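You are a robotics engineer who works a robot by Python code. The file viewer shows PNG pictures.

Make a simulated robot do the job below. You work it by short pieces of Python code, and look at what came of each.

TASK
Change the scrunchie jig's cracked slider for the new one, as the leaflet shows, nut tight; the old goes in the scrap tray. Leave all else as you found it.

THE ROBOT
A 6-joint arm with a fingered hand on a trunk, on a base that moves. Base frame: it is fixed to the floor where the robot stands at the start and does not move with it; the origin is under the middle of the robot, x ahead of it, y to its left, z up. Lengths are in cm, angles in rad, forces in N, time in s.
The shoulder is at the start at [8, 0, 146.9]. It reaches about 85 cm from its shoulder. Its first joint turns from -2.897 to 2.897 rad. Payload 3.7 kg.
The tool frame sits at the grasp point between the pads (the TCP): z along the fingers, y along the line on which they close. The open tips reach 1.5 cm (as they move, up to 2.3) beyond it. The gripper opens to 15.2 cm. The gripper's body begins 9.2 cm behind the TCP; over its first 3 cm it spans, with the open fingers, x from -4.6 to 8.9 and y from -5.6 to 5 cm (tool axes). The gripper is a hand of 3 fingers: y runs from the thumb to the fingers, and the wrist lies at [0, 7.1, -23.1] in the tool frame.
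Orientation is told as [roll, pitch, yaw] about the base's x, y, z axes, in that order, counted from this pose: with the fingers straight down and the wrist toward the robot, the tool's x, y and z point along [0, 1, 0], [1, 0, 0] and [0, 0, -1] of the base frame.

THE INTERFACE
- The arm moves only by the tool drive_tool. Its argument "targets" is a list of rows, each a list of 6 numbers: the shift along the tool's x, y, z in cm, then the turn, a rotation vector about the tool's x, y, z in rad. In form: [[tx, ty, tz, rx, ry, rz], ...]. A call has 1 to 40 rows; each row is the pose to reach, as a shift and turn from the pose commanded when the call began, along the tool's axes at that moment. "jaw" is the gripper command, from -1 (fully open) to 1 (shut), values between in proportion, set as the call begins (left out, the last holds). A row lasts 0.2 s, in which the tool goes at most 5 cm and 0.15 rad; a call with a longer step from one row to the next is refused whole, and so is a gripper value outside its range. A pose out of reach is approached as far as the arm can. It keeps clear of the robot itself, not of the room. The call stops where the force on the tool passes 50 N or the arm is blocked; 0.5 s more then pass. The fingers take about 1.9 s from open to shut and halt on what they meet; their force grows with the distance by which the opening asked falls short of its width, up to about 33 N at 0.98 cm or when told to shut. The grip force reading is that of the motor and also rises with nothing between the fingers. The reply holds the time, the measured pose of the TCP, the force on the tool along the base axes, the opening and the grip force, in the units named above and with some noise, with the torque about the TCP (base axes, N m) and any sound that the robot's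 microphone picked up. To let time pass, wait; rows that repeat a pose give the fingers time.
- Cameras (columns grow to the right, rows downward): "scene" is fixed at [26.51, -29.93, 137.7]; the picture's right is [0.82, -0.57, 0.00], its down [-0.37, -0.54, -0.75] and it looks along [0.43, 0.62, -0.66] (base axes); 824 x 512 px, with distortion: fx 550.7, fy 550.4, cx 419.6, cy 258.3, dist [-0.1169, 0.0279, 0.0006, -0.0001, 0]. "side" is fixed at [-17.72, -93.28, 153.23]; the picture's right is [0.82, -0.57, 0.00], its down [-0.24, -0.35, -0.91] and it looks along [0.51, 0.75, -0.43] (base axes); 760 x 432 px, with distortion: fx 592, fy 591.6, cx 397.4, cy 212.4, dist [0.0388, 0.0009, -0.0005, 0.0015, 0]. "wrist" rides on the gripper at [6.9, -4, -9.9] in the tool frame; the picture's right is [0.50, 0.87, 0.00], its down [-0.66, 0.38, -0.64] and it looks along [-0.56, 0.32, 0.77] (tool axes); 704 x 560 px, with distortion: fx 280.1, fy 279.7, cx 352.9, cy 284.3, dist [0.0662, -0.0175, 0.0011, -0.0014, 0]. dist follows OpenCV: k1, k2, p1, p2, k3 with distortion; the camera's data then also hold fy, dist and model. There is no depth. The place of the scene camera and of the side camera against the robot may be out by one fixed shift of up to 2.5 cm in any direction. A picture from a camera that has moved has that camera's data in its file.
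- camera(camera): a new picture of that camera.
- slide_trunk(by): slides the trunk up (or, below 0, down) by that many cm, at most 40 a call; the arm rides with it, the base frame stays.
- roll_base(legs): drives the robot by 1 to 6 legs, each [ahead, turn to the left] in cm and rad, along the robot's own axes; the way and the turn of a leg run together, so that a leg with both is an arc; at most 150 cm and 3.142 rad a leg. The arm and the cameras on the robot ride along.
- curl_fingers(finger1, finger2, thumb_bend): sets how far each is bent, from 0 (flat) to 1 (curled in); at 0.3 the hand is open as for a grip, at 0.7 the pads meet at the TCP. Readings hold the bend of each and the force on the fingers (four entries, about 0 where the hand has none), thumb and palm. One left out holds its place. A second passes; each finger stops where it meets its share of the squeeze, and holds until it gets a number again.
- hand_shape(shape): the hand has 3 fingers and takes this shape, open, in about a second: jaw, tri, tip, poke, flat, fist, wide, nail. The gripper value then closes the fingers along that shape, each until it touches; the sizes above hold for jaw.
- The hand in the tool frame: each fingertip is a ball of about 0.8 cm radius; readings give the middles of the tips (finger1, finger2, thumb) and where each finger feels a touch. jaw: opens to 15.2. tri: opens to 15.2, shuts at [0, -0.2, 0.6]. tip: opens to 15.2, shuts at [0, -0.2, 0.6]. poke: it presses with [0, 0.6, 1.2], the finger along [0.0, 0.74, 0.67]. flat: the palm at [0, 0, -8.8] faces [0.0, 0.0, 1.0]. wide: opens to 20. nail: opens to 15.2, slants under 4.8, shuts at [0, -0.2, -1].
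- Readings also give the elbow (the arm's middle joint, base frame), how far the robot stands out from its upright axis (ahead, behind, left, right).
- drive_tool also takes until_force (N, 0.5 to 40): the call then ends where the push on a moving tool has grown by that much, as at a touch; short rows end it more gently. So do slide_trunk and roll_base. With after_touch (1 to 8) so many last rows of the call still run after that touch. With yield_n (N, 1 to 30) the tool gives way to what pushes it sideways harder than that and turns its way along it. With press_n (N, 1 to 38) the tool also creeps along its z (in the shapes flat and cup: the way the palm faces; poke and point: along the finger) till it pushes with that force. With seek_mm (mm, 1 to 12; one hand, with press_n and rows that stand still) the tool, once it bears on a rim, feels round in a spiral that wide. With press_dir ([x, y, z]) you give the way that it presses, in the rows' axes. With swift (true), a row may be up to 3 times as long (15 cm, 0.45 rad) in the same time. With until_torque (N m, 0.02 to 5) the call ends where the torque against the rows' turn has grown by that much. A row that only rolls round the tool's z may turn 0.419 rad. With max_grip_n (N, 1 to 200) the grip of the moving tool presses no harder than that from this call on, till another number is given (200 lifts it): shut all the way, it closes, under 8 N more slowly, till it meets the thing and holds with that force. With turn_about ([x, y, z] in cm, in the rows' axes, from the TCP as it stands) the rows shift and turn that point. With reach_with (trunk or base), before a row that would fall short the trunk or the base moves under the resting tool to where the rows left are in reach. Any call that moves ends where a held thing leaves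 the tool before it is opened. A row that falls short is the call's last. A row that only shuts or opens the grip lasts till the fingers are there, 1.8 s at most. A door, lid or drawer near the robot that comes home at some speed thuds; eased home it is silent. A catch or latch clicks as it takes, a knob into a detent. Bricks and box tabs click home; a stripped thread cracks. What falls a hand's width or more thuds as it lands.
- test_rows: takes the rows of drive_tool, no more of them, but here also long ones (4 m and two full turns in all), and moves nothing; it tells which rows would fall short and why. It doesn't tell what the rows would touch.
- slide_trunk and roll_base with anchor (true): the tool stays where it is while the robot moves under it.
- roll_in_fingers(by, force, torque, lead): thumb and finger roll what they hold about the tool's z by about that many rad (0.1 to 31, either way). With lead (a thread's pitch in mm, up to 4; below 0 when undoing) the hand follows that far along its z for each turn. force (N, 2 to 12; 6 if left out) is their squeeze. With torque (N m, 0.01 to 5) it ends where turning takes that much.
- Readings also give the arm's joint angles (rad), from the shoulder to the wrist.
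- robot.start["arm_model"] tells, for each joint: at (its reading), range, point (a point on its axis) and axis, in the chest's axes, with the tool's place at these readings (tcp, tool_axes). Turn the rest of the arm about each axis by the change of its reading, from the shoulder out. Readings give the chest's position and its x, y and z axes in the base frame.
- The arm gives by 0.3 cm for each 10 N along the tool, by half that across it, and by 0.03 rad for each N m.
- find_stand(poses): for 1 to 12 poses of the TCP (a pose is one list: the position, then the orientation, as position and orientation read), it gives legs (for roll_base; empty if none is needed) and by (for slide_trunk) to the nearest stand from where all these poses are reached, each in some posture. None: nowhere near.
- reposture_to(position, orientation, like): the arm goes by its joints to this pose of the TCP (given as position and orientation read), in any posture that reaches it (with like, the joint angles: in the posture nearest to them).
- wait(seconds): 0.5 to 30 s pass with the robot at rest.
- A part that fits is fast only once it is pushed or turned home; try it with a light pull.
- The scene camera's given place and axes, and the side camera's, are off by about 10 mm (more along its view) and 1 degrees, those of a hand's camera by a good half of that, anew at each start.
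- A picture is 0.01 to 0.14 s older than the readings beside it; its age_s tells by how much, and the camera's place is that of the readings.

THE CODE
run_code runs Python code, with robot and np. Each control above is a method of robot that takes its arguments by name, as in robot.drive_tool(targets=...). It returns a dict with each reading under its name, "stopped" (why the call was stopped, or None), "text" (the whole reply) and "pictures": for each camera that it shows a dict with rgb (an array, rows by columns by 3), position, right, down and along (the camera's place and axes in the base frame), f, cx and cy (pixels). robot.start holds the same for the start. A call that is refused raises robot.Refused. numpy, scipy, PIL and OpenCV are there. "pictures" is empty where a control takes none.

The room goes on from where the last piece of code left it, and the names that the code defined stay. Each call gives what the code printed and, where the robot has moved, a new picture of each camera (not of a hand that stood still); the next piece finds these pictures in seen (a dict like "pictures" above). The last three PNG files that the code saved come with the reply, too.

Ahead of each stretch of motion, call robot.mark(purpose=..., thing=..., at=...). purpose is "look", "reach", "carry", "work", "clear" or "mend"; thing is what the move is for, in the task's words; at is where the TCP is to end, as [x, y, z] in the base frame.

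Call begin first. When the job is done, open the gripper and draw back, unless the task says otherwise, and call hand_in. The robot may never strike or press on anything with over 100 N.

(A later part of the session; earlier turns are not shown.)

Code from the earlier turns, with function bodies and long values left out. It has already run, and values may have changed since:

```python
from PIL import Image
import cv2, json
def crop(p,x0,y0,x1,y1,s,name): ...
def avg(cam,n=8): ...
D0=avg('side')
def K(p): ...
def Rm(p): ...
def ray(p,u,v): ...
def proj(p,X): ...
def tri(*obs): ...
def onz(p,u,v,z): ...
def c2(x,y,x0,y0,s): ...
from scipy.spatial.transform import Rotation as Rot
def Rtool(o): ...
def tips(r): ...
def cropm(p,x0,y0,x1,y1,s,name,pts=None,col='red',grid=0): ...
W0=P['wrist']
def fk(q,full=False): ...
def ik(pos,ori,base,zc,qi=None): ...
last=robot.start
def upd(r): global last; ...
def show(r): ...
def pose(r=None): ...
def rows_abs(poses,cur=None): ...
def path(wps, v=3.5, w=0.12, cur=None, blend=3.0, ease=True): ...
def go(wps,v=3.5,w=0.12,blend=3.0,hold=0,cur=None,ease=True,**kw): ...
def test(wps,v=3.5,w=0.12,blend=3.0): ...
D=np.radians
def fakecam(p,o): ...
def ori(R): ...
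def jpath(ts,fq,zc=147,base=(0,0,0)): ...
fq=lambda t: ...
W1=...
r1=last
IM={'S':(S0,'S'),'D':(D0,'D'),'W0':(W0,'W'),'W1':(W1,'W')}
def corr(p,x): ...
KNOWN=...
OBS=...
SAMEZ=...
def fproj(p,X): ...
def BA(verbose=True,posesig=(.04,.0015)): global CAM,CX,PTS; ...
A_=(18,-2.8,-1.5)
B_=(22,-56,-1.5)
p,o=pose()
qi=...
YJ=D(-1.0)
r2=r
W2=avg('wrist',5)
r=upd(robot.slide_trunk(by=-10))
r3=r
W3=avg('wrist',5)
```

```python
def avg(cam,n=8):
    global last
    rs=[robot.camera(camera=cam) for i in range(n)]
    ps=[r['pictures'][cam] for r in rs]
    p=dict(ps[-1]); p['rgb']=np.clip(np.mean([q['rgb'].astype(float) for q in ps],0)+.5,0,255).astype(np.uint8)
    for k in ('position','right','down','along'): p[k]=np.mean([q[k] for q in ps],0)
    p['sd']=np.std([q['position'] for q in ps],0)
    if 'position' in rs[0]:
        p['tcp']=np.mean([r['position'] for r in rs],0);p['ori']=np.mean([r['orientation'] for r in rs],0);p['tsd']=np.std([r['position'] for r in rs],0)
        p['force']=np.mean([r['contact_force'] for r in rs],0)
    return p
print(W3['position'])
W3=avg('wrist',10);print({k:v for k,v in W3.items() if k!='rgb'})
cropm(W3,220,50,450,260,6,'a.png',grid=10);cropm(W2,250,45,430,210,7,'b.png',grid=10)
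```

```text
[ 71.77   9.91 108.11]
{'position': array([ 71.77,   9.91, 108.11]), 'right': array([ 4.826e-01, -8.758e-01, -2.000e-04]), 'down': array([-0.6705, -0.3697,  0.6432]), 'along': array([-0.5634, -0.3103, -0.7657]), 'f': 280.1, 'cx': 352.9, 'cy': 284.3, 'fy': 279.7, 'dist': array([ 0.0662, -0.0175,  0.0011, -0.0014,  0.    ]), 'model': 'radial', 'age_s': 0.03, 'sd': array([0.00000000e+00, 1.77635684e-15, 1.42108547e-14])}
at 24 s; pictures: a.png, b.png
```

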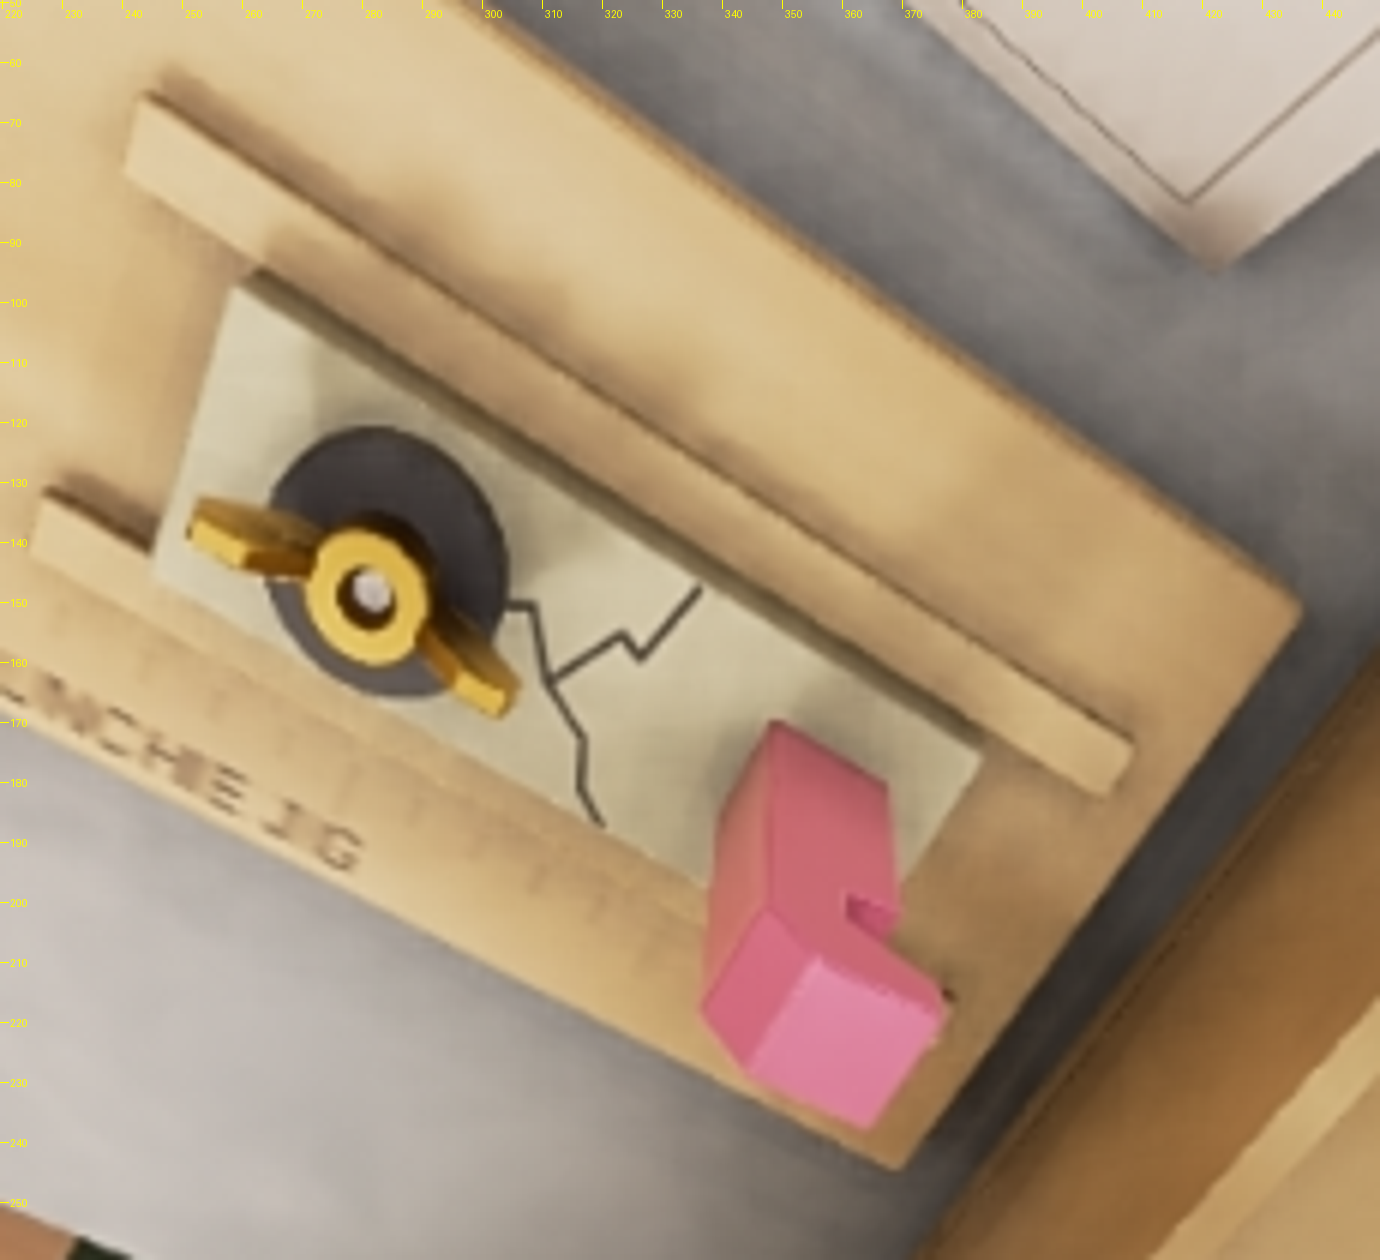

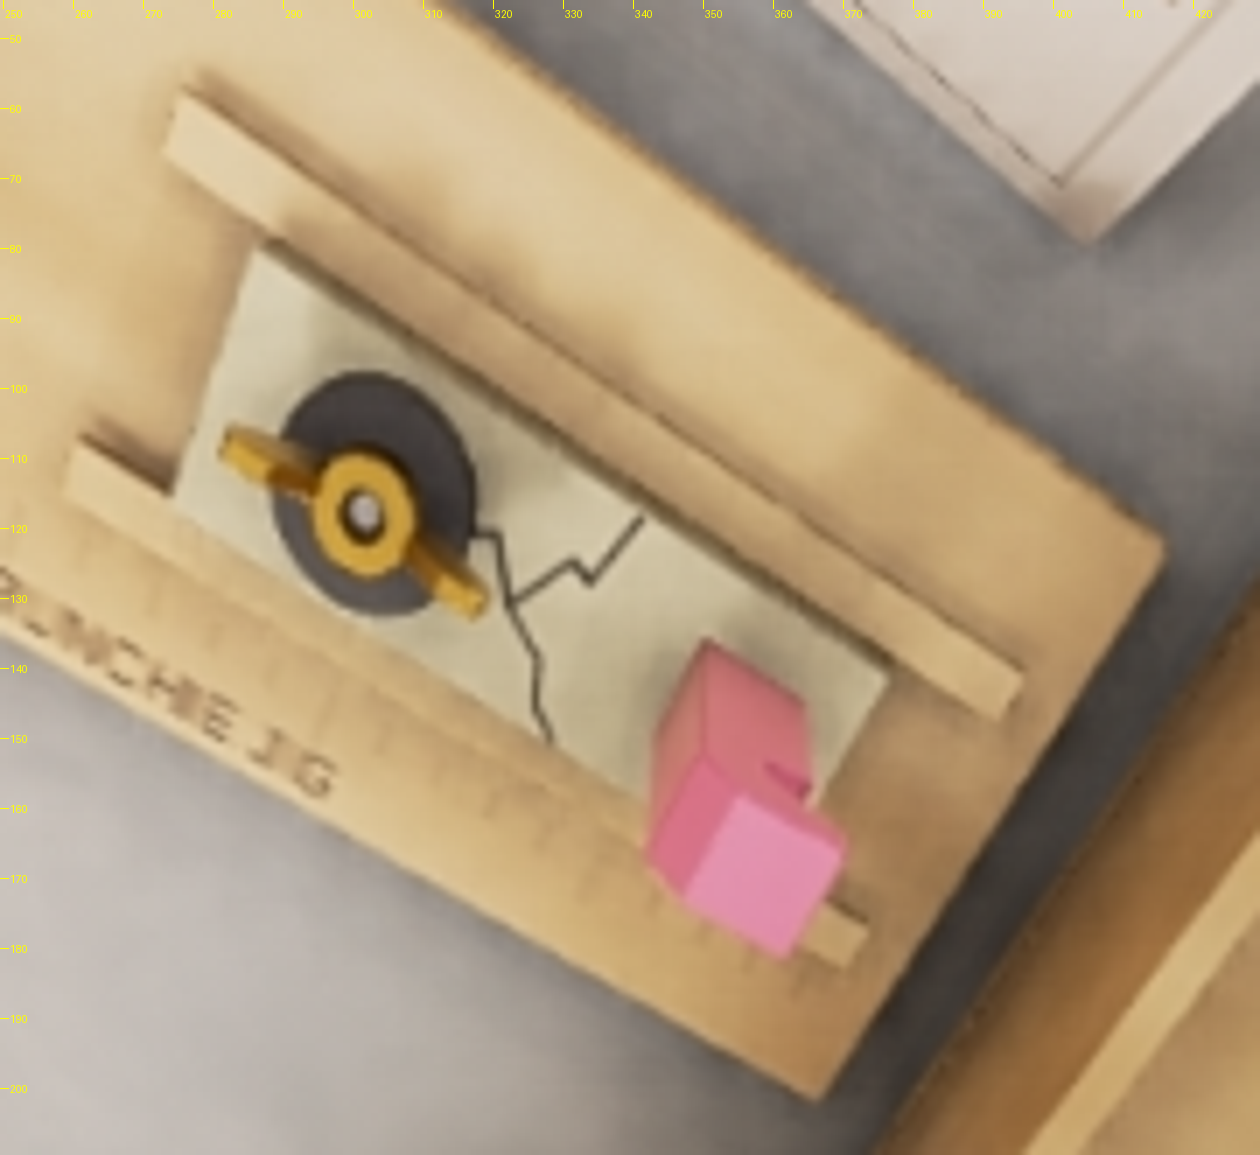

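```python
IM['W2']=(W2,'W');IM['W3']=(W3,'W')
def add(c,x0,y0,s,d):
    for n,(x,y) in d.items(): OBS.setdefault(n,{})[c]=c2(x,y,x0,y0,s)
add('W3',220,50,6,{'nut':(368,597),'p2_tipN':(866,1129),'p2_tipF':(946,1016),'p2_topN':(745,1071),'p2_topF':(819,956),'p2_botFL':(776,719),'p2_botFR':(888,783),'crack':(551,682),'crack2':(641,658),'crack3':(700,588),'crack4':(603,826),'leafBRin':(1187,203),'sl_FL':(233,287),'sl_FR':(983,762),'sl_NL':(149,571),'bdNR':(899,1171),'bdFR':(1301,612),'railFR':(1105,798),'railFL':(123,167),'railNL':(30,552),'wingL':(215,546),'wingR':(482,697),'p2_shF':(770,906),'p2_shN':(700,1011)})
add('W2',250,45,7,{'nut':(364,514),'p2_tipN':(786,958),'p2_tipF':(845,857),'p2_topN':(680,897),'p2_topF':(739,795),'p2_botFL':(707,639),'p2_botFR':(805,703),'crack':(512,602),'crack2':(591,581),'crack3':(643,517),'crack4':(552,745),'leafBRin':(1061,184),'sl_FL':(256,248),'sl_FR':(890,681),'sl_NL':(170,510),'bdNR':(817,1102),'bdFR':(1166,552),'railFR':(998,722),'railFL':(163,152),'railNL':(62,493),'wingL':(243,455),'wingR':(462,599),'p2_shF':(703,759),'p2_shN':(647,857),'railN':(846,969)})
add('W1',150,0,6,{'crack2':(573,366),'crack3':(648,326),'crack4':(481,529),'bdNR':(655,1110),'bdFR':(1074,679),'wingR':(497,232),'p2_shF':(868,521),'p2_shN':(778,615),'p2_botFL':(689,506)})
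add('S',460,235,10,{'sl_NL':(133,283),'sl_FR':(798,612),'railNL':(20,299),'railFR':(905,741),'crack4':(413,522)})
OBS['drFLt']['W3']=c2(756,984,100,0,3);OBS['drFLt']['W2']=c2(709,948,150,0,3.5)
SAMEZ[1]+=['sl_FL','sl_FR','sl_NL','crack2','crack3','crack4','p2_botFL','p2_botFR'];SAMEZ+=[['railN','railFR','railFL','railNL'],['bdNR','bdFR','bdFL'],['wingL','wingR']]
BA(posesig=(.07,.0015))
```

```text
S [-0.832  0.698  1.097  0.011  0.014 -0.007] [0.331 0.363 0.232 0.006 0.005 0.004]
D [-0.292  0.469  1.795 -0.012  0.006  0.002] [0.669 0.609 0.569 0.005 0.005 0.003]
W [ 0.271 -0.265  0.163  0.005 -0.004 -0.002] [0.134 0.213 0.16  0.005 0.004 0.004]
nut [64.87 11.21 87.15] [0.15 0.17 0.18] {'S': 0.6, 'W1': 0.5, 'D': 0.6, 'W3': 0.2, 'W2': 0.3}
p2_tipN [63.93  4.3  91.64] [0.14 0.15 0.16] {'S': 0.9, 'W1': 0.5, 'W3': 0.3, 'W2': 0.4}
p2_tipF [65.46  4.25 91.62] [0.15 0.15 0.16] {'S': 0.3, 'W1': 0.5, 'W3': 0.5, 'W2': 0.5}
p2_topN [63.99  5.84 91.77] [0.14 0.15 0.16] {'S': 0.2, 'W1': 0.3, 'W3': 0.3, 'W2': 0.5}
p2_topF [65.49  5.78 91.78] [0.15 0.15 0.16] {'S': 0.3, 'W1': 0.3, 'W3': 0.1, 'W2': 0.6}
p2_botNL [64.06  6.35 85.52] [0.15 0.16 0.19] {'S': 0.2, 'W1': 0.1}
p2_botNR [63.98  4.73 85.5 ] [0.15 0.16 0.19] {'S': 0.6, 'W1': 0.4}
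crack [64.52  9.02 85.52] [0.15 0.17 0.19] {'S': 0.2, 'W1': 0.1, 'W3': 0.3, 'W2': 0.3}
sl_NR [63.05  3.77 85.49] [0.15 0.15 0.19] {'S': 0.2, 'W1': 0.1}
railN [62.11  1.83 84.48] [0.14 0.15 0.19] {'S': 0.2, 'W1': 0.3, 'W2': 0.4}
leafBR [71.99  3.6  82.34] [0.2  0.17 0.25] {'S': 0.1, 'W1': 0.0}
leafBRin [72.23  4.46 83.16] [0.17 0.16 0.22] {'S': 0.7, 'W1': 0.3, 'W3': 0.2, 'W2': 0.3}
drFLt [52.37 -1.14 88.52] [0.12 0.14 0.16] {'S': 0.6, 'W1': 0.8, 'D': 1.0, 'W3': 0.7, 'W2': 0.3}
drFLb [52.44 -1.16 82.07] [0.13 0.15 0.19] {'S': 0.4, 'W1': 0.4, 'D': 0.6}
drFRt [ 51.82 -35.07  88.5 ] [0.24 0.27 0.19] {'D': 1.0, 'W1': 1.1}
scrapFR [ 76.67 -54.85  85.6 ] [0.35 0.31 0.28] {'D': 0.5, 'W1': 0.6}
dishFL [ 72.11 -61.49  83.03] [0.37 0.33 0.31] {'D': 0.7, 'W1': 1.4}
drBRt [ 91.83 -35.59  88.5 ] [0.33 0.29 0.2 ] {'D': 0.3, 'W1': 0.1}
leafTL [ 90.52  45.38 108.2 ] [1.09 1.29 0.43] {'S': 0.3, 'D': 0.6}
leafTR [ 87.32   2.78 108.21] [0.86 0.54 0.4 ] {'S': 0.2, 'D': 0.4}
leafBL [75.04 45.83 82.34] [0.42 0.59 0.29] {'S': 0.3, 'D': 0.5}
bdFL [60.13 26.35 84.04] [0.25 0.38 0.25] {'S': 0.3, 'D': 0.8}
p1top [65.37 23.04 91.51] [0.67 0.89 0.69] {'S': 0.2, 'D': 0.5}
drBLt [92.48 -2.14 88.51] [0.41 0.26 0.2 ] {'S': 0.1, 'D': 0.2}
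p2_botFL [65.51  6.33 85.53] [0.15 0.16 0.19] {'W3': 0.2, 'W2': 0.0, 'W1': 0.2}
p2_botFR [65.48  4.64 85.51] [0.15 0.16 0.2 ] {'W3': 0.1, 'W2': 0.1}
crack2 [65.34  8.12 85.53] [0.15 0.16 0.19] {'W3': 0.3, 'W2': 0.2, 'W1': 0.3}
crack3 [66.41  7.85 85.53] [0.15 0.16 0.19] {'W3': 0.2, 'W2': 0.1, 'W1': 0.2}
crack4 [63.17  7.7  85.55] [0.14 0.16 0.18] {'W3': 0.1, 'W2': 0.5, 'W1': 0.3, 'S': 0.2}
sl_FL [66.57 13.61 85.51] [0.16 0.19 0.2 ] {'W3': 0.2, 'W2': 0.2}
sl_FR [66.31  3.67 85.46] [0.15 0.16 0.19] {'W3': 0.1, 'W2': 0.3, 'S': 0.4}
sl_NL [63.24 13.7  85.44] [0.15 0.19 0.19] {'W3': 0.6, 'W2': 0.4, 'S': 0.6}
bdNR [59.71  0.91 84.06] [0.14 0.16 0.23] {'W3': 0.2, 'W2': 0.2, 'W1': 0.3}
bdFR [69.54  0.71 84.06] [0.16 0.16 0.23] {'W3': 0.1, 'W2': 0.1, 'W1': 0.2}
railFR [66.48  1.7  84.52] [0.15 0.15 0.19] {'W3': 0.2, 'W2': 0.2, 'S': 0.2}
railFL [66.78 15.12 84.49] [0.17 0.2  0.22] {'W3': 0.1, 'W2': 0.1}
railNL [62.38 15.2  84.46] [0.15 0.2  0.2 ] {'W3': 0.1, 'W2': 0.2, 'S': 0.6}
wingL [64.9  12.71 88.06] [0.16 0.18 0.24] {'W3': 0.5, 'W2': 0.7}
wingR [64.83  9.69 88.04] [0.15 0.17 0.19] {'W3': 0.2, 'W2': 0.2, 'W1': 0.1}
p2_shF [65.46  6.35 91.15] [0.15 0.15 0.18] {'W3': 0.2, 'W2': 0.5, 'W1': 0.4}
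p2_shN [64.04  6.4  91.12] [0.14 0.15 0.18] {'W3': 0.5, 'W2': 0.1, 'W1': 0.3}
{('K0', 'S'): [0.5, -0.5], ('K1', 'S'): [-1.8, -0.0], ('K2', 'S'): [-0.3, 1.3], ('K3', 'S'): [0.4, -0.3], ('K4', 'S'): [1.6, 1.3], ('K5', 'D'): [0.6, -0.4], ('K6', 'D'): [-0.5, -0.3], ('K7', 'D'): [-0.1, 0.9], ('K8', 'D'): [-0.5, 1.3], ('K9', 'D'): [0.2, 0.5], ('K10', 'D'): [0.8, 1.1], ('K11', 'W1'): [-0.0, 1.4]}
at 24 s; pictures: none, as the robot has not moved
```

```python
YJ=D(-1.25)
def jw(w): return float(np.clip(1-w/7.6,-1,1))
CMD=(np.array([64.7,6,98.0]),np.array([0,0,D(-91)]))
def mv(wps,cur='cmd',**kw):
    # move from the last commanded pose; keeps CMD
    global CMD
    c=CMD if cur=='cmd' else pose()
    r=go(wps,cur=c,**kw); a=wps[-1]
    if r['stopped'] is None: CMD=(np.array(a[:3],float),np.array(a[3:] if len(a)==6 else [0,0,a[3]],float))
    else: CMD=pose(r)
    return r
def brief(r): print(r['stopped'],'t',r['clock'],'p',r['position'],r['orientation'],'F',r['contact_force'],'M',r['moment'],'w',r['grip_width'],'g',r['finger_force'],r['finger forces'],r['fingertips'],[l for l in r['text'].split('\n') if l.split(':')[0] not in ('clock','position','orientation','contact_force','moment','grip_width','finger_force','shape','bend','finger forces','fingertips','joint angles','elbow','trunk travel left (down, up)','robot x, y, heading','stands out','chest position','chest axes')])
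robot.mark(purpose='reach',thing="slider's post",at=[64.76,5.35,89.5])
r=mv([[64.76,5.35,94.5,D(-90)+YJ]],v=0.6,jaw=jw(4.2),hold=1);brief(r)
W4=avg('wrist',5);cropm(W4,150,60,550,460,3,'a.png',grid=20)
```

```text
None t 25.9 p [64.9, 5.27, 94.65] [0.002, 0.001, -1.59] F [0.1, 0.2, -0.1] M [0.03, 0.01, -0.03] w 4.03 g 0.0 [0.0, 0.0, 0.0, 0.0, 0.0, 0.0] [[1.83, 1.06, 0.36], [-1.87, 1.05, 0.42], [0.01, -2.78, 0.52]] ["joints allow a turn about the tool's z of: [1.047, -0.524]"]
at 26 s; pictures: scene, wrist, side, a.png
```

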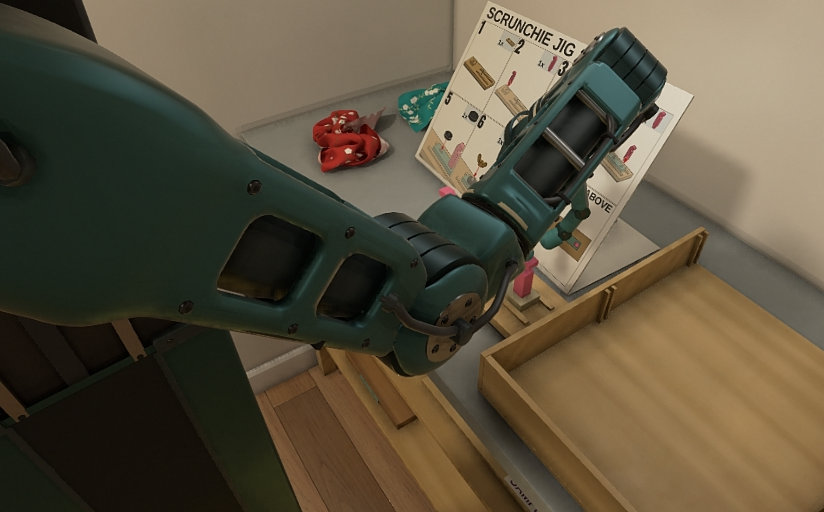

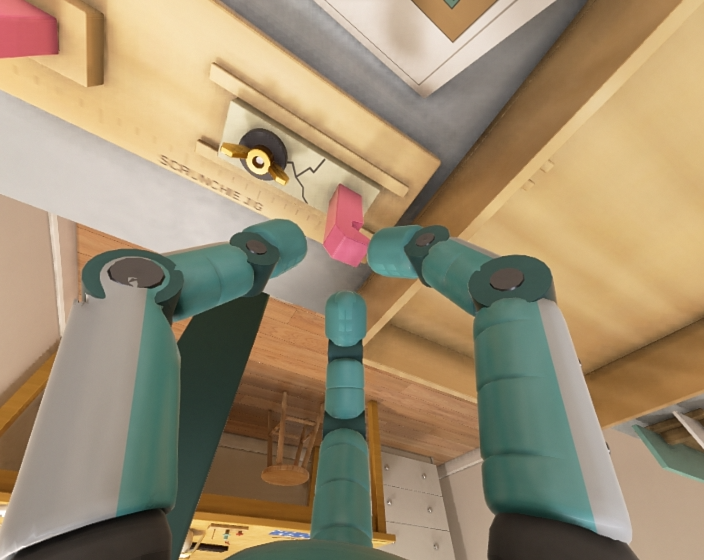

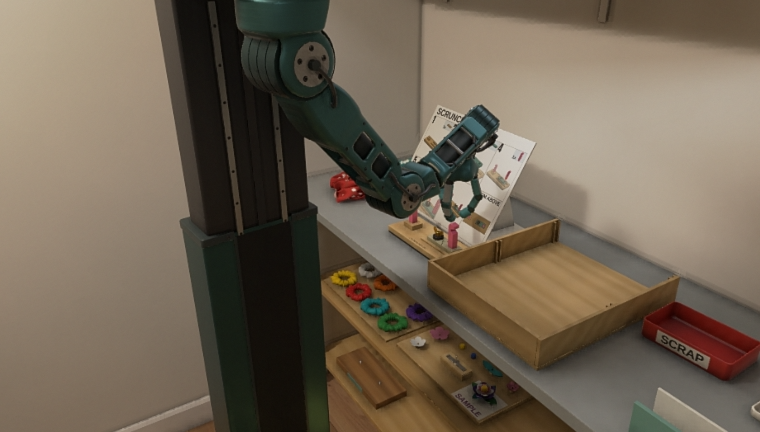

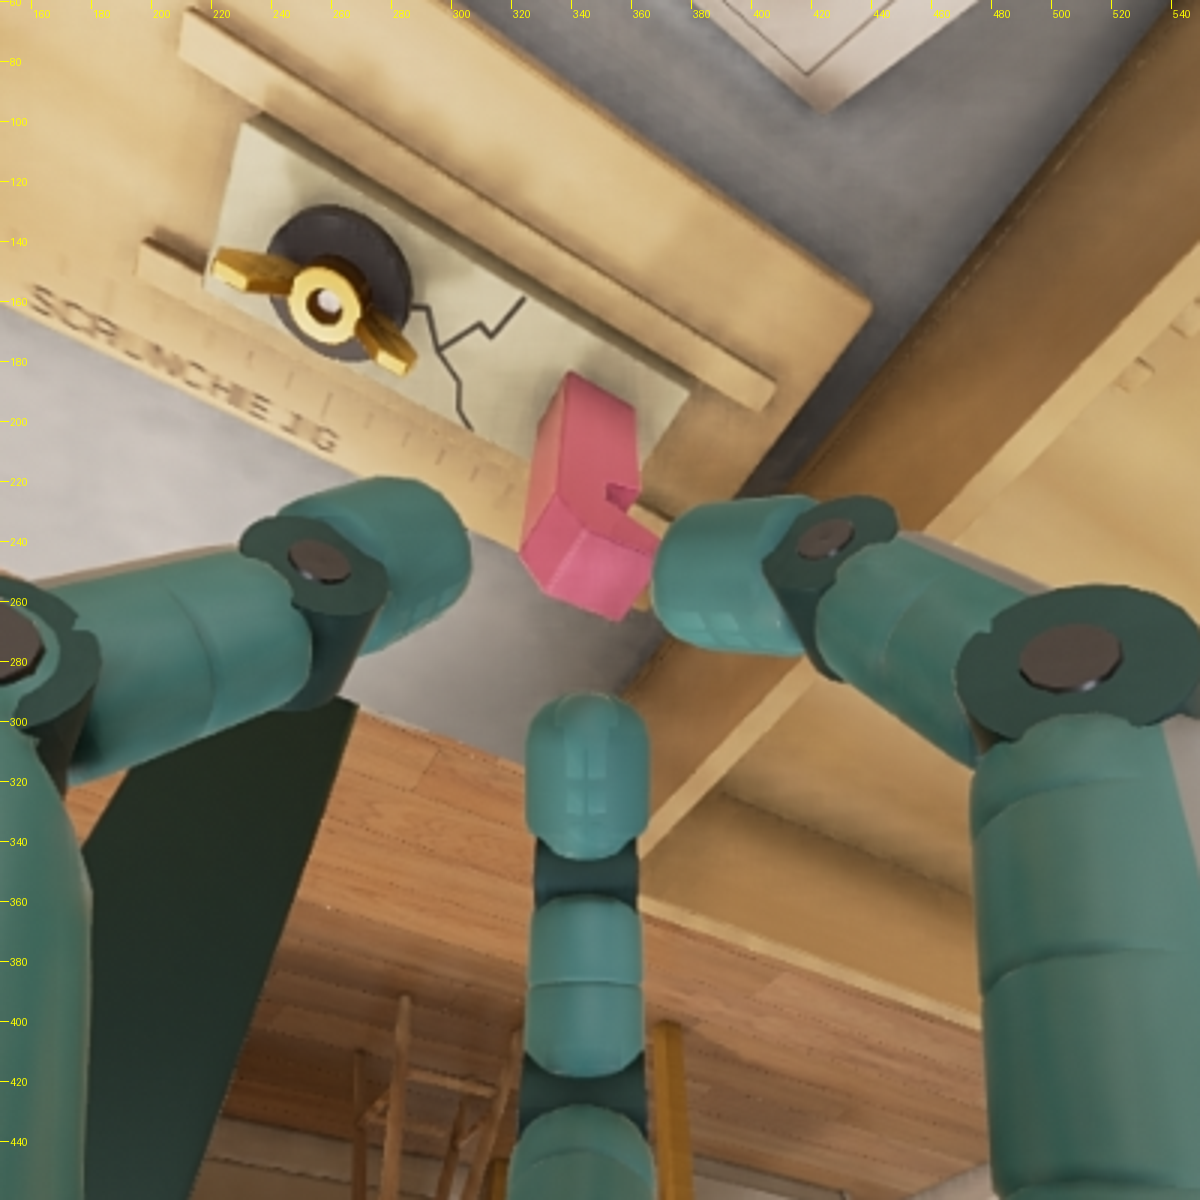

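```python
r4=last
IM['W4']=(W4,'W')
add('W4',150,60,3,{'nut':(326,303),'p2_tipN':(618,621),'p2_topN':(549,594),'p2_topF':(584,525),'p2_botFL':(571,371),'p2_botFR':(635,407),'crack':(441,350),'crack2':(492,336),'crack3':(525,298),'crack4':(471,428),'leafBRin':(807,75),'sl_FL':(242,123),'sl_FR':(690,394),'sl_NL':(203,288),'bdFR':(872,310),'railFR':(760,413),'railFL':(179,52),'railNL':(136,271),'p2_shF':(559,490),'p2_shN':(519,553)})
BA(False,posesig=(.07,.0015));print(CX['W'].round(3),[ (n,PTS[n].round(2)) for n in ('nut','p2_botFL','p2_botNR','p2_topN')])
def wc(p): return corr(p,CX['W'])
c=CAM['W4'];print(fproj(c,tips(r4)))
def onplane(p,u,v,P0,n):
    o,d=ray(p,u,v);return o+d*np.dot(np.array(P0)-o,n)/np.dot(d,n)
Rt=Rtool(r4['orientation']);p4=np.array(r4['position'])
for nm,uv in [('PIP',(135,273)),('DIP',(256,246))]:
    print(nm,Rt.T@(onplane(c,*uv,p4+Rt[:,0]*1.0,Rt[:,0])-p4))
print('notch',onplane(c,362.5,222.5,PTS['p2_botFR'],[1,0,0]),onplane(c,351.5,225,PTS['p2_botFR'],[1,0,0]))
cropm(c,220,180,460,360,5,'a.png',tips(r4),grid=10)
```

```text
[ 0.309 -0.287  0.135  0.005 -0.003 -0.001] [('nut', array([64.88, 11.24, 87.12])), ('p2_botFL', array([65.51,  6.35, 85.53])), ('p2_botNR', array([63.98,  4.76, 85.49])), ('p2_topN', array([63.99,  5.84, 91.8 ]))]
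[[390.96349211 259.20767066]
 [348.69984766 309.88491294]
 [292.54587944 250.49431141]]
PIP [ 1.         -6.20821799 -4.30926244]
DIP [ 1.         -4.13687477 -1.52516295]
notch [65.48090825  4.71466122 89.43942577] [65.48090825  5.44860108 90.39295436]
at 26 s; pictures: a.png
```

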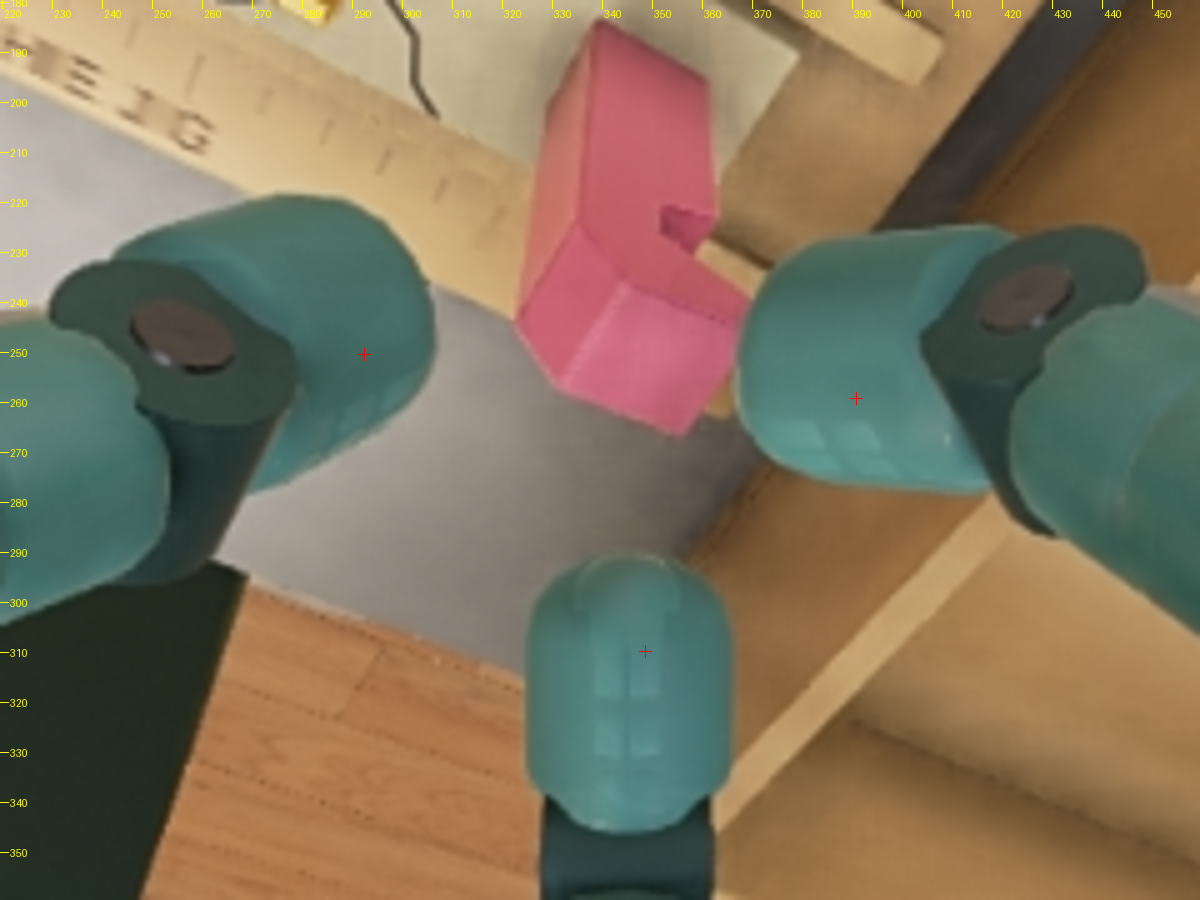

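```python
def montage(items,name):
    ims=[]
    for p,x0,y0,x1,y1,s in items:
        cropm(p,x0,y0,x1,y1,s,'/tmp/t.png',grid=10); ims.append(Image.open('/tmp/t.png').copy())
    W=sum(i.width for i in ims);H=max(i.height for i in ims);M=Image.new('RGB',(W,H));x=0
    for i in ims: M.paste(i,(x,0));x+=i.width
    M.save(name)
montage([(W3,10,135,170,300,4),(W3,510,135,670,300,4)],'a.png')
montage([(W3,300,350,390,560,5),(W4,300,280,390,560,4)],'b.png')
for nm,p,vs in (('W3',W3,(372,380,410,430,470,500,530)),('W4',W4,(305,320,370,385,450,490,530))):
    g=p['rgb'].astype(float); m=(g[...,1]-g[...,0])
    for v in vs:
        row=m[v-1:v+2,305:385].mean(0); d=np.gradient(row); a=np.argmax(d[:35]);b=40+np.argmin(d[40:])
        def sub(d,i): return i+.5*(d[i-1]-d[i+1])/(d[i-1]-2*d[i]+d[i+1])
        print(nm,v,round(305+sub(d,a),1),round(305+sub(d,b),1),round(305+(sub(d,a)+sub(d,b))/2,2))
```

```text
W3 372 331.2 361.9 346.55
W3 380 329.9 363.0 346.46
W3 410 330.0 361.0 345.54
W3 430 327.6 362.5 345.04
W3 470 322.0 365.1 343.55
W3 500 316.6 368.4 342.52
W3 530 312.4 370.5 341.4
W4 305 325.1 365.6 345.36
W4 320 324.7 366.0 345.38
W4 370 326.1 363.4 344.72
W4 385 325.4 363.7 344.58
W4 450 319.2 367.7 343.47
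W4 490 314.5 369.8 342.15
W4 530 310.1 371.7 340.92
at 26 s; pictures: a.png, t.png, b.png
```

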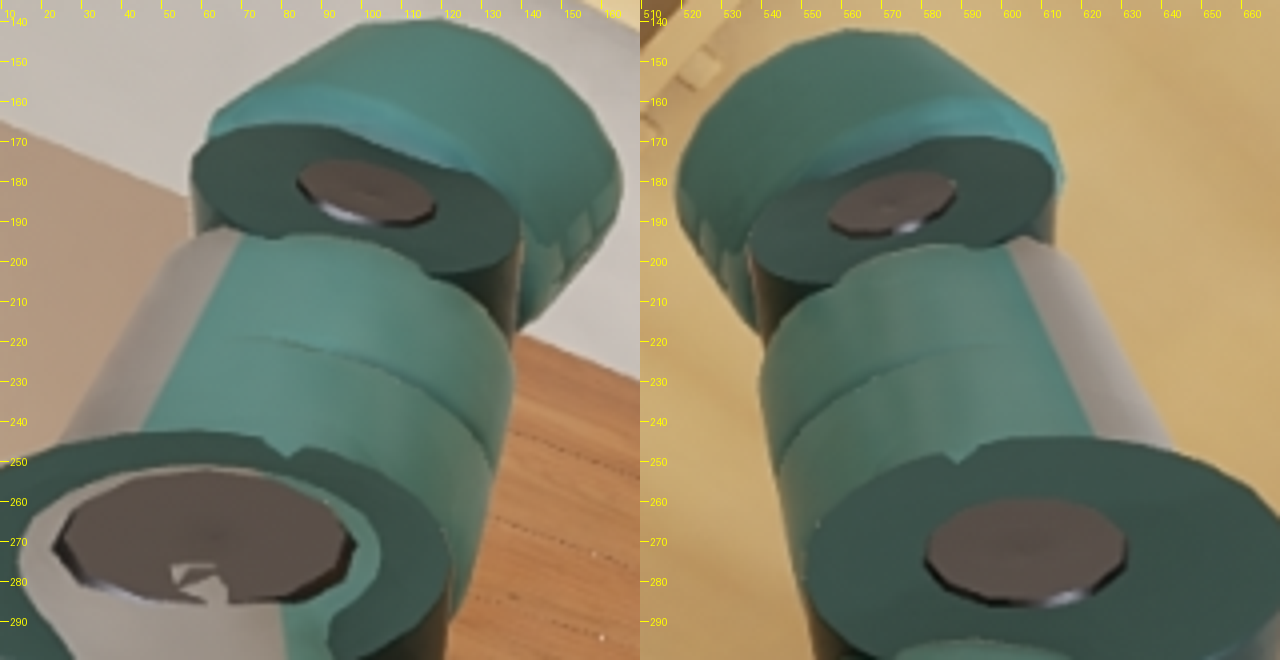

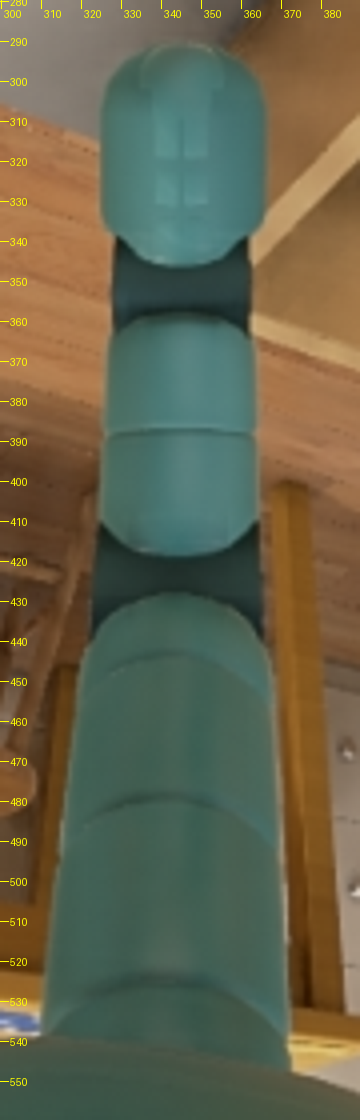

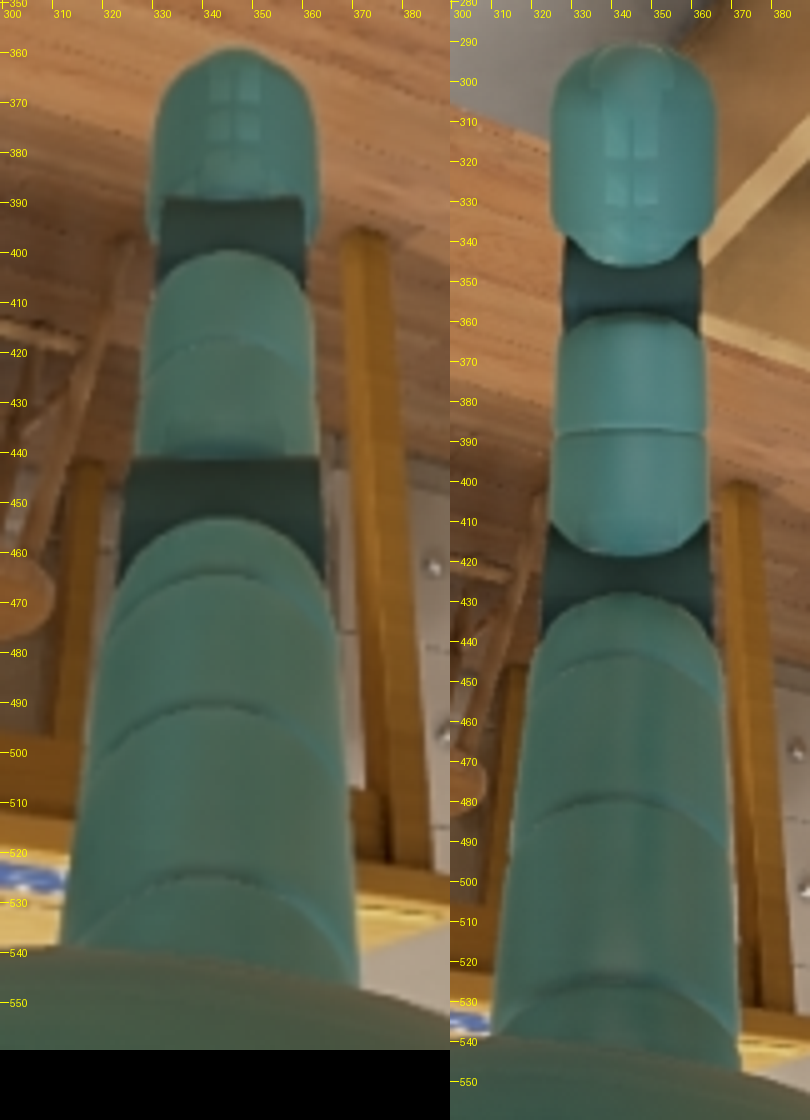

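```python
def mount(p,r):
    R=Rtool(r['orientation']);return R.T@(np.array(p['position'])-r['position']),np.array([R.T@p[k] for k in('right','down','along')])
ms=[mount(W0,robot.start),mount(W1,r1),mount(W2,r2),mount(W3,r3),mount(W4,r4)]
for m in ms: print(m[0].round(3),m[1][2].round(4))
WT=dict(W0);WT['position']=np.mean([m[0] for m in ms],0);WT['right'],WT['down'],WT['along']=np.mean([m[1] for m in ms],0)
IM['WT']=(WT,'W')
NP=np.array([.5,np.sqrt(3)/2,0])
FP=[(346.46,380,33.1),(345.54,410,31*1.1),(343.55,470,43.1),(342.52,500,51.8),(341.4,530,58),(345.36,305,40.5),(345.38,320,41.3),(344.72,370,37.3*1.1),(343.47,450,48.5),(340.92,530,61.6)]
def nrm(u,v):
    n=cv2.undistortPointsIter(np.array([[[u,v]]],float),K(W0),np.array(W0['dist'],float),None,None,(3,100,1e-10))[0,0];return np.array([n[0],n[1],1])
FPc=[nrm(u,v)*2.2*280/w for u,v,w in FP]
MP=[(nrm(101.3,182.5),nrm(572.8,185.3)),(nrm(61,269),nrm(606,272.5))]
def handcon(X,C):
    c=corr(WT,handcon.x) if False else C['WT'];R=np.array([c['right'],c['down'],c['along']]);o=c['position']
    r=[np.dot(o+R.T@q,NP)/.04 for q in FPc]
    for a,b in MP:
        da=R.T@a;db=R.T@b;db=db-2*NP*np.dot(db,NP);ob=o-2*NP*np.dot(o,NP)
        da/=np.linalg.norm(da);db/=np.linalg.norm(db)
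        Pa=o+da*(7.5 if a is MP[0][0] else 6.0)
        r.append(np.dot(np.cross(da,db),NP*0+np.cross(np.cross(da,db),[0,0,0])) if False else 0)
    return r
EXTRA=[handcon]
KNOWN=[k for k in KNOWN if k[0]!='W1']
BA(False,posesig=(.06,.0015));print(CX['W'].round(3),[ (n,PTS[n].round(2)) for n in ('nut','p2_botFL','p2_botNR','p2_topN','drFLb')])
print(np.round(handcon(None,CAM),1)); print((CAM['WT']['position']-corr(WT,CX['W'])['position']).round(3))
c=corr(WT,CX['W']);print(fproj(c,np.array(r4['fingertips'])),fproj(c,np.array(r3['fingertips'])))
for a,b in [((101.3,182.5),(572.8,185.3)),((61,269),(606,272.5))]:
    print(onplane(c,*a,[1.05,0,0],[1,0,0]).round(2),(Rot.from_euler('z',-120,degrees=True).as_matrix()@onplane(c,*b,np.array([.5,-.866,0])*1.05,[.5,-.866,0])).round(2))
```

```text
[  6.964  -3.923 -10.017] [-0.5577  0.3215  0.7653]
[ 7.086 -3.953 -9.954] [-0.5588  0.3219  0.7643]
[ 6.994 -4.035 -9.936] [-0.5582  0.3211  0.7652]
[ 6.883 -4.052 -9.892] [-0.5589  0.3218  0.7643]
[ 6.791 -4.191 -9.872] [-0.5583  0.3244  0.7636]
[ 0.351 -0.348  0.128  0.005 -0.003  0.002] [('nut', array([64.92, 11.25, 87.09])), ('p2_botFL', array([65.56,  6.36, 85.5 ])), ('p2_botNR', array([64.03,  4.76, 85.46])), ('p2_topN', array([64.05,  5.84, 91.78])), ('drFLb', array([52.47, -1.16, 82.06]))]
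[ 0.4 -0.6 -0.7  0.   0.1  0.1  0.4 -0.3  0.1  0.2  0.   0. ]
[ 0.013  0.022 -0.   ]
[[386.43279736 261.02525515]
 [344.9714846  311.128113  ]
 [288.56033214 252.0800259 ]] [[544.73165713 184.28153763]
 [345.83909847 376.62409455]
 [134.22187078 182.48481362]]
[ 1.05 -8.3  -1.53] [-1.05 -8.25 -1.51]
[ 1.05 -7.16 -4.76] [-1.05 -7.13 -4.82]
at 26 s; pictures: none, as the robot has not moved
```

```python
a_=D(40.13);al=np.array([-np.sin(a_)*np.sqrt(3)/2,np.sin(a_)/2,np.cos(a_)]);rt=NP.copy();dn=np.cross(al,rt)
WT['position']=np.array([6.928,-4,-9.93]);WT['right'],WT['down'],WT['along']=rt,dn,al
def truepose(p):
    R=Rm(p).T@Rm(WT); return np.array(p['position'])-R@WT['position'],ori(R)
for p,r in ((W0,robot.start),(W1,r1),(W2,r2),(W3,r3),(W4,r4)): print(truepose(p)[0].round(2),truepose(p)[1].round(4),r['position'],r['orientation'])
BA(False,posesig=(.015,.0005));print(CX['W'].round(3))
for n in ('nut','p2_botFL','p2_botFR','p2_botNL','p2_botNR','p2_topN','p2_topF','p2_tipN','p2_tipF','p2_shF','p2_shN','drFLb','sl_FL','sl_FR','sl_NL','sl_NR','railFL','railFR','railNL','railN','wingL','wingR'): print(n,PTS[n].round(2))
```

```text
[32.74  4.26 79.87] [ 0.0004 -0.0004 -0.0008] [32.67, 4.22, 79.79] [-0.001, 0.0, 0.001]
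[ 58.2    3.3  103.66] [ 0.3845 -0.4694 -1.2091] [58.08, 3.25, 103.57] [0.386, -0.47, -1.21]
[ 64.69   6.08 108.14] [ 4.0000e-04  2.0000e-03 -1.5906e+00] [64.62, 6.03, 108.14] [0.0, 0.001, -1.59]
[64.78  6.06 98.17] [ 1.4000e-03  1.0000e-03 -1.5907e+00] [64.83, 6.0, 98.2] [0.002, 0.001, -1.59]
[64.76  5.44 94.6 ] [ 0.0017 -0.0016 -1.5898] [64.9, 5.27, 94.65] [0.002, 0.001, -1.59]
[ 0.341 -0.192  0.035  0.004 -0.004  0.003]
nut [64.87 11.25 87.25]
p2_botFL [65.51  6.37 85.66]
p2_botFR [65.49  4.69 85.63]
p2_botNL [64.06  6.39 85.65]
p2_botNR [63.99  4.77 85.63]
p2_topN [64.    5.84 91.94]
p2_topF [65.5   5.84 91.92]
p2_tipN [63.95  4.33 91.79]
p2_tipF [65.48  4.28 91.76]
p2_shF [65.49  6.38 91.23]
p2_shN [64.06  6.45 91.26]
drFLb [52.45 -1.19 82.21]
sl_FL [66.54 13.67 85.64]
sl_FR [66.33  3.73 85.58]
sl_NL [63.21 13.74 85.57]
sl_NR [63.06  3.79 85.61]
railFL [66.74 15.17 84.59]
railFR [66.49  1.74 84.64]
railNL [62.35 15.26 84.57]
railN [62.12  1.85 84.6 ]
wingL [64.88 12.75 88.18]
wingR [64.82  9.73 88.17]
at 26 s; pictures: none, as the robot has not moved
```

```python
r=mv([[64.77,5.33,89.1,D(-90)+YJ]],v=1.2,jaw=jw(4.7),until_force=4);brief(r)
if r['stopped'] is None:
    r=upd(robot.drive_tool(targets=[[0]*6],jaw=1,max_grip_n=15));brief(r)
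r5=r;W5=avg('wrist',5);print(truepose(W5));cropm(W5,150,60,550,460,3,'a.png',grid=20)
```

```text
None t 28.6 p [64.69, 5.2, 89.19] [0.002, 0.001, -1.59] F [0.5, 0.7, -0.7] M [-0.02, 0.01, 0.0] w 4.64 g 0.1 [0.1, 0.0, 0.1, 0.0, 0.0, 0.0] [[2.81, 1.62, 0.54], [-2.78, 1.66, 0.7], [-0.03, -3.2, 0.6]] ["joints allow a turn about the tool's z of: [1.047, -0.873]"]
None t 30.1 p [64.68, 5.21, 89.2] [0.002, 0.001, -1.59] F [0.0, 0.8, 0.8] M [0.02, 0.02, -0.02] w 1.58 g 14.7 [6.1, 7.3, 0.1, 0.0, 6.4, 0.0] [[1.38, 0.79, 0.61], [-1.29, 0.75, 0.61], [0.0, -1.47, 0.65]] ['mean force: [0.02, 0.06, 0.09]', 'touch: [[0.8, 0.78, 0.54], [-0.8, 0.74, 0.62], [-0.03, -0.91, 0.61]]', "joints allow a turn about the tool's z of: [1.047, -0.873]"]
(array([64.88117634,  5.1590813 , 89.1914681 ]), array([ 1.60887039e-03, -6.49849663e-04, -1.59029679e+00]))
at 30 s; pictures: scene, wrist, side, a.png
```

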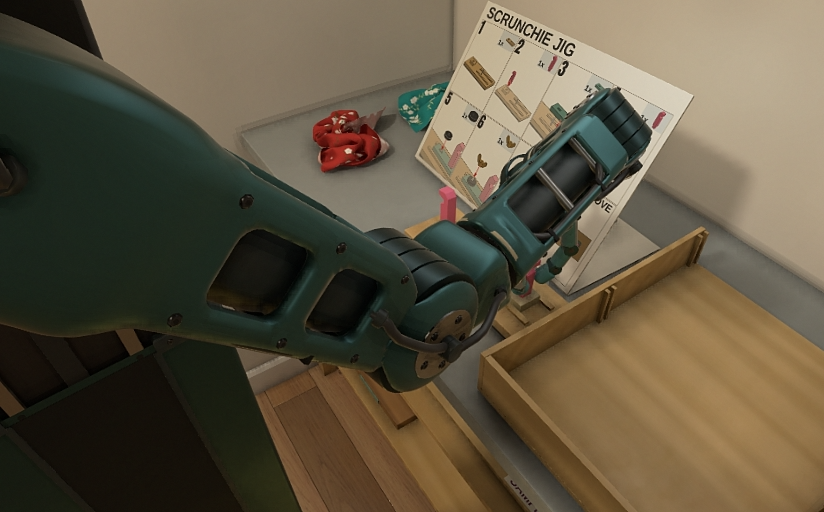

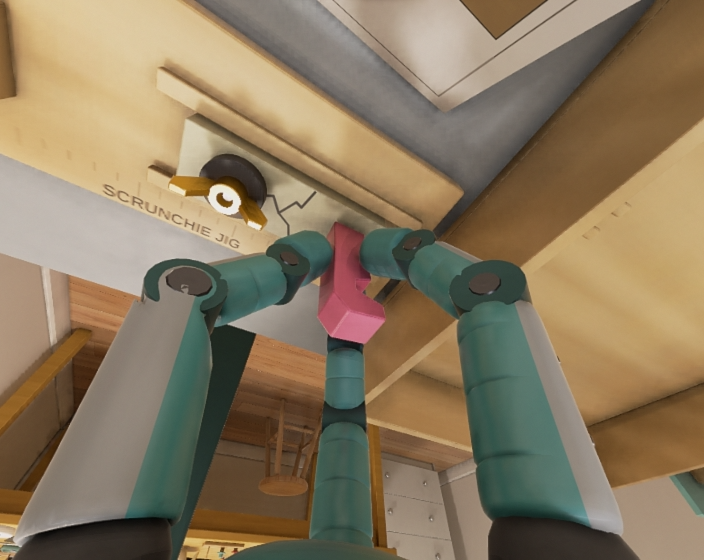

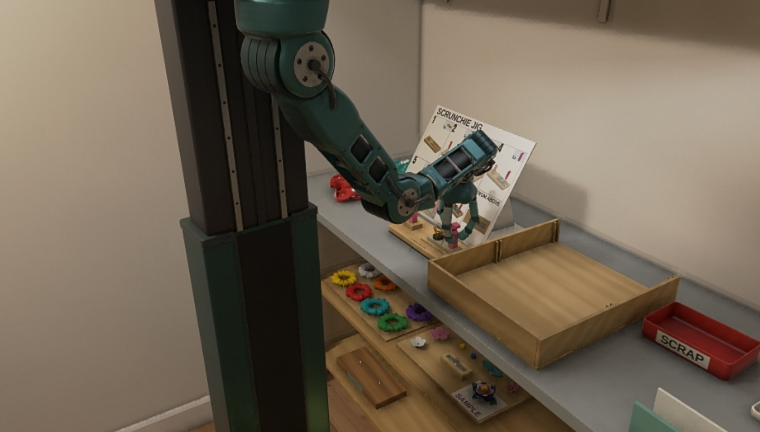

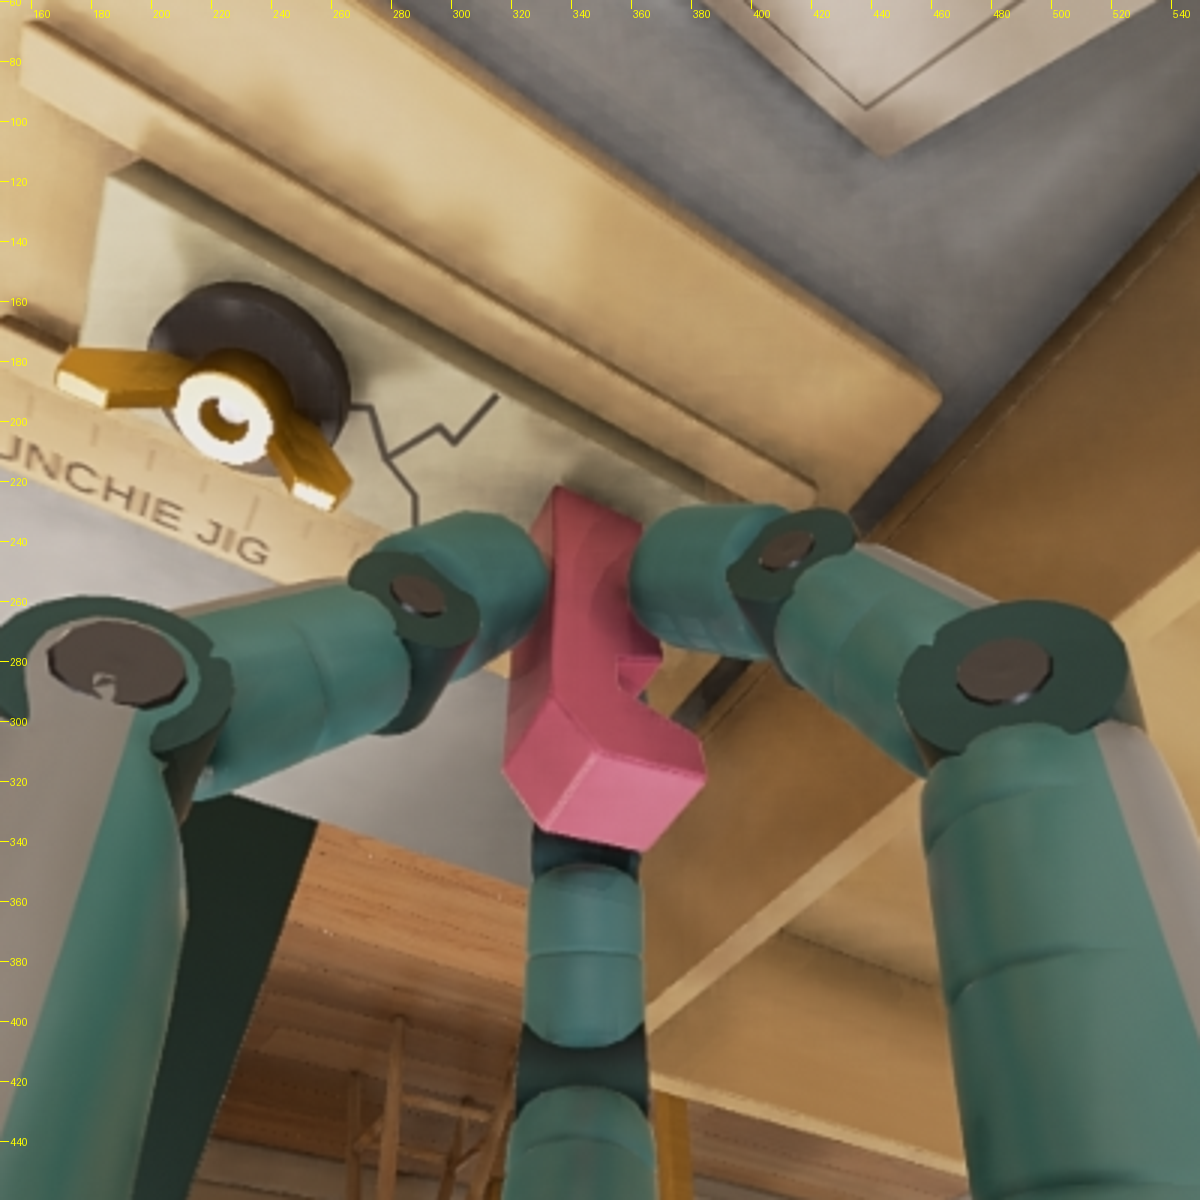

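```python
POSTGRIP=(CMD[0].copy(),CMD[1].copy())
robot.mark(purpose='work',thing="slider's post",at=[64.77,5.33,89.8])
r=mv([[64.77,5.33,89.8,D(-90)+YJ]],v=0.14,ease=False,until_force=10,hold=2);brief(r)
W6=avg('wrist',4);S6=avg('scene',4);D6=avg('side',4)
montage([(W5,150,60,500,360,2),(W6,150,60,500,360,2)],'a.png')
montage([(D0,380,190,480,270,6),(D6,380,190,480,270,6)],'b.png')
```

```text
None t 31.8 p [64.67, 5.29, 89.91] [0.0, 0.001, -1.59] F [-0.4, -0.2, -0.6] M [0.02, 0.03, 0.0] w 1.64 g 14.9 [11.8, 12.9, 0.1, 0.1, 12.0, 0.0] [[1.47, 0.79, 0.34], [-1.29, 0.75, 0.61], [0.04, -1.41, 0.46]] ['mean force: [-0.43, -0.07, 0.25]', 'touch: [[0.76, 0.79, 0.52], [-0.72, 0.72, 0.59], [0.06, -0.93, 0.5]]', "joints allow a turn about the tool's z of: [1.047, -0.873]"]
at 32 s; pictures: scene, wrist, side, a.png, t.png, b.png
```

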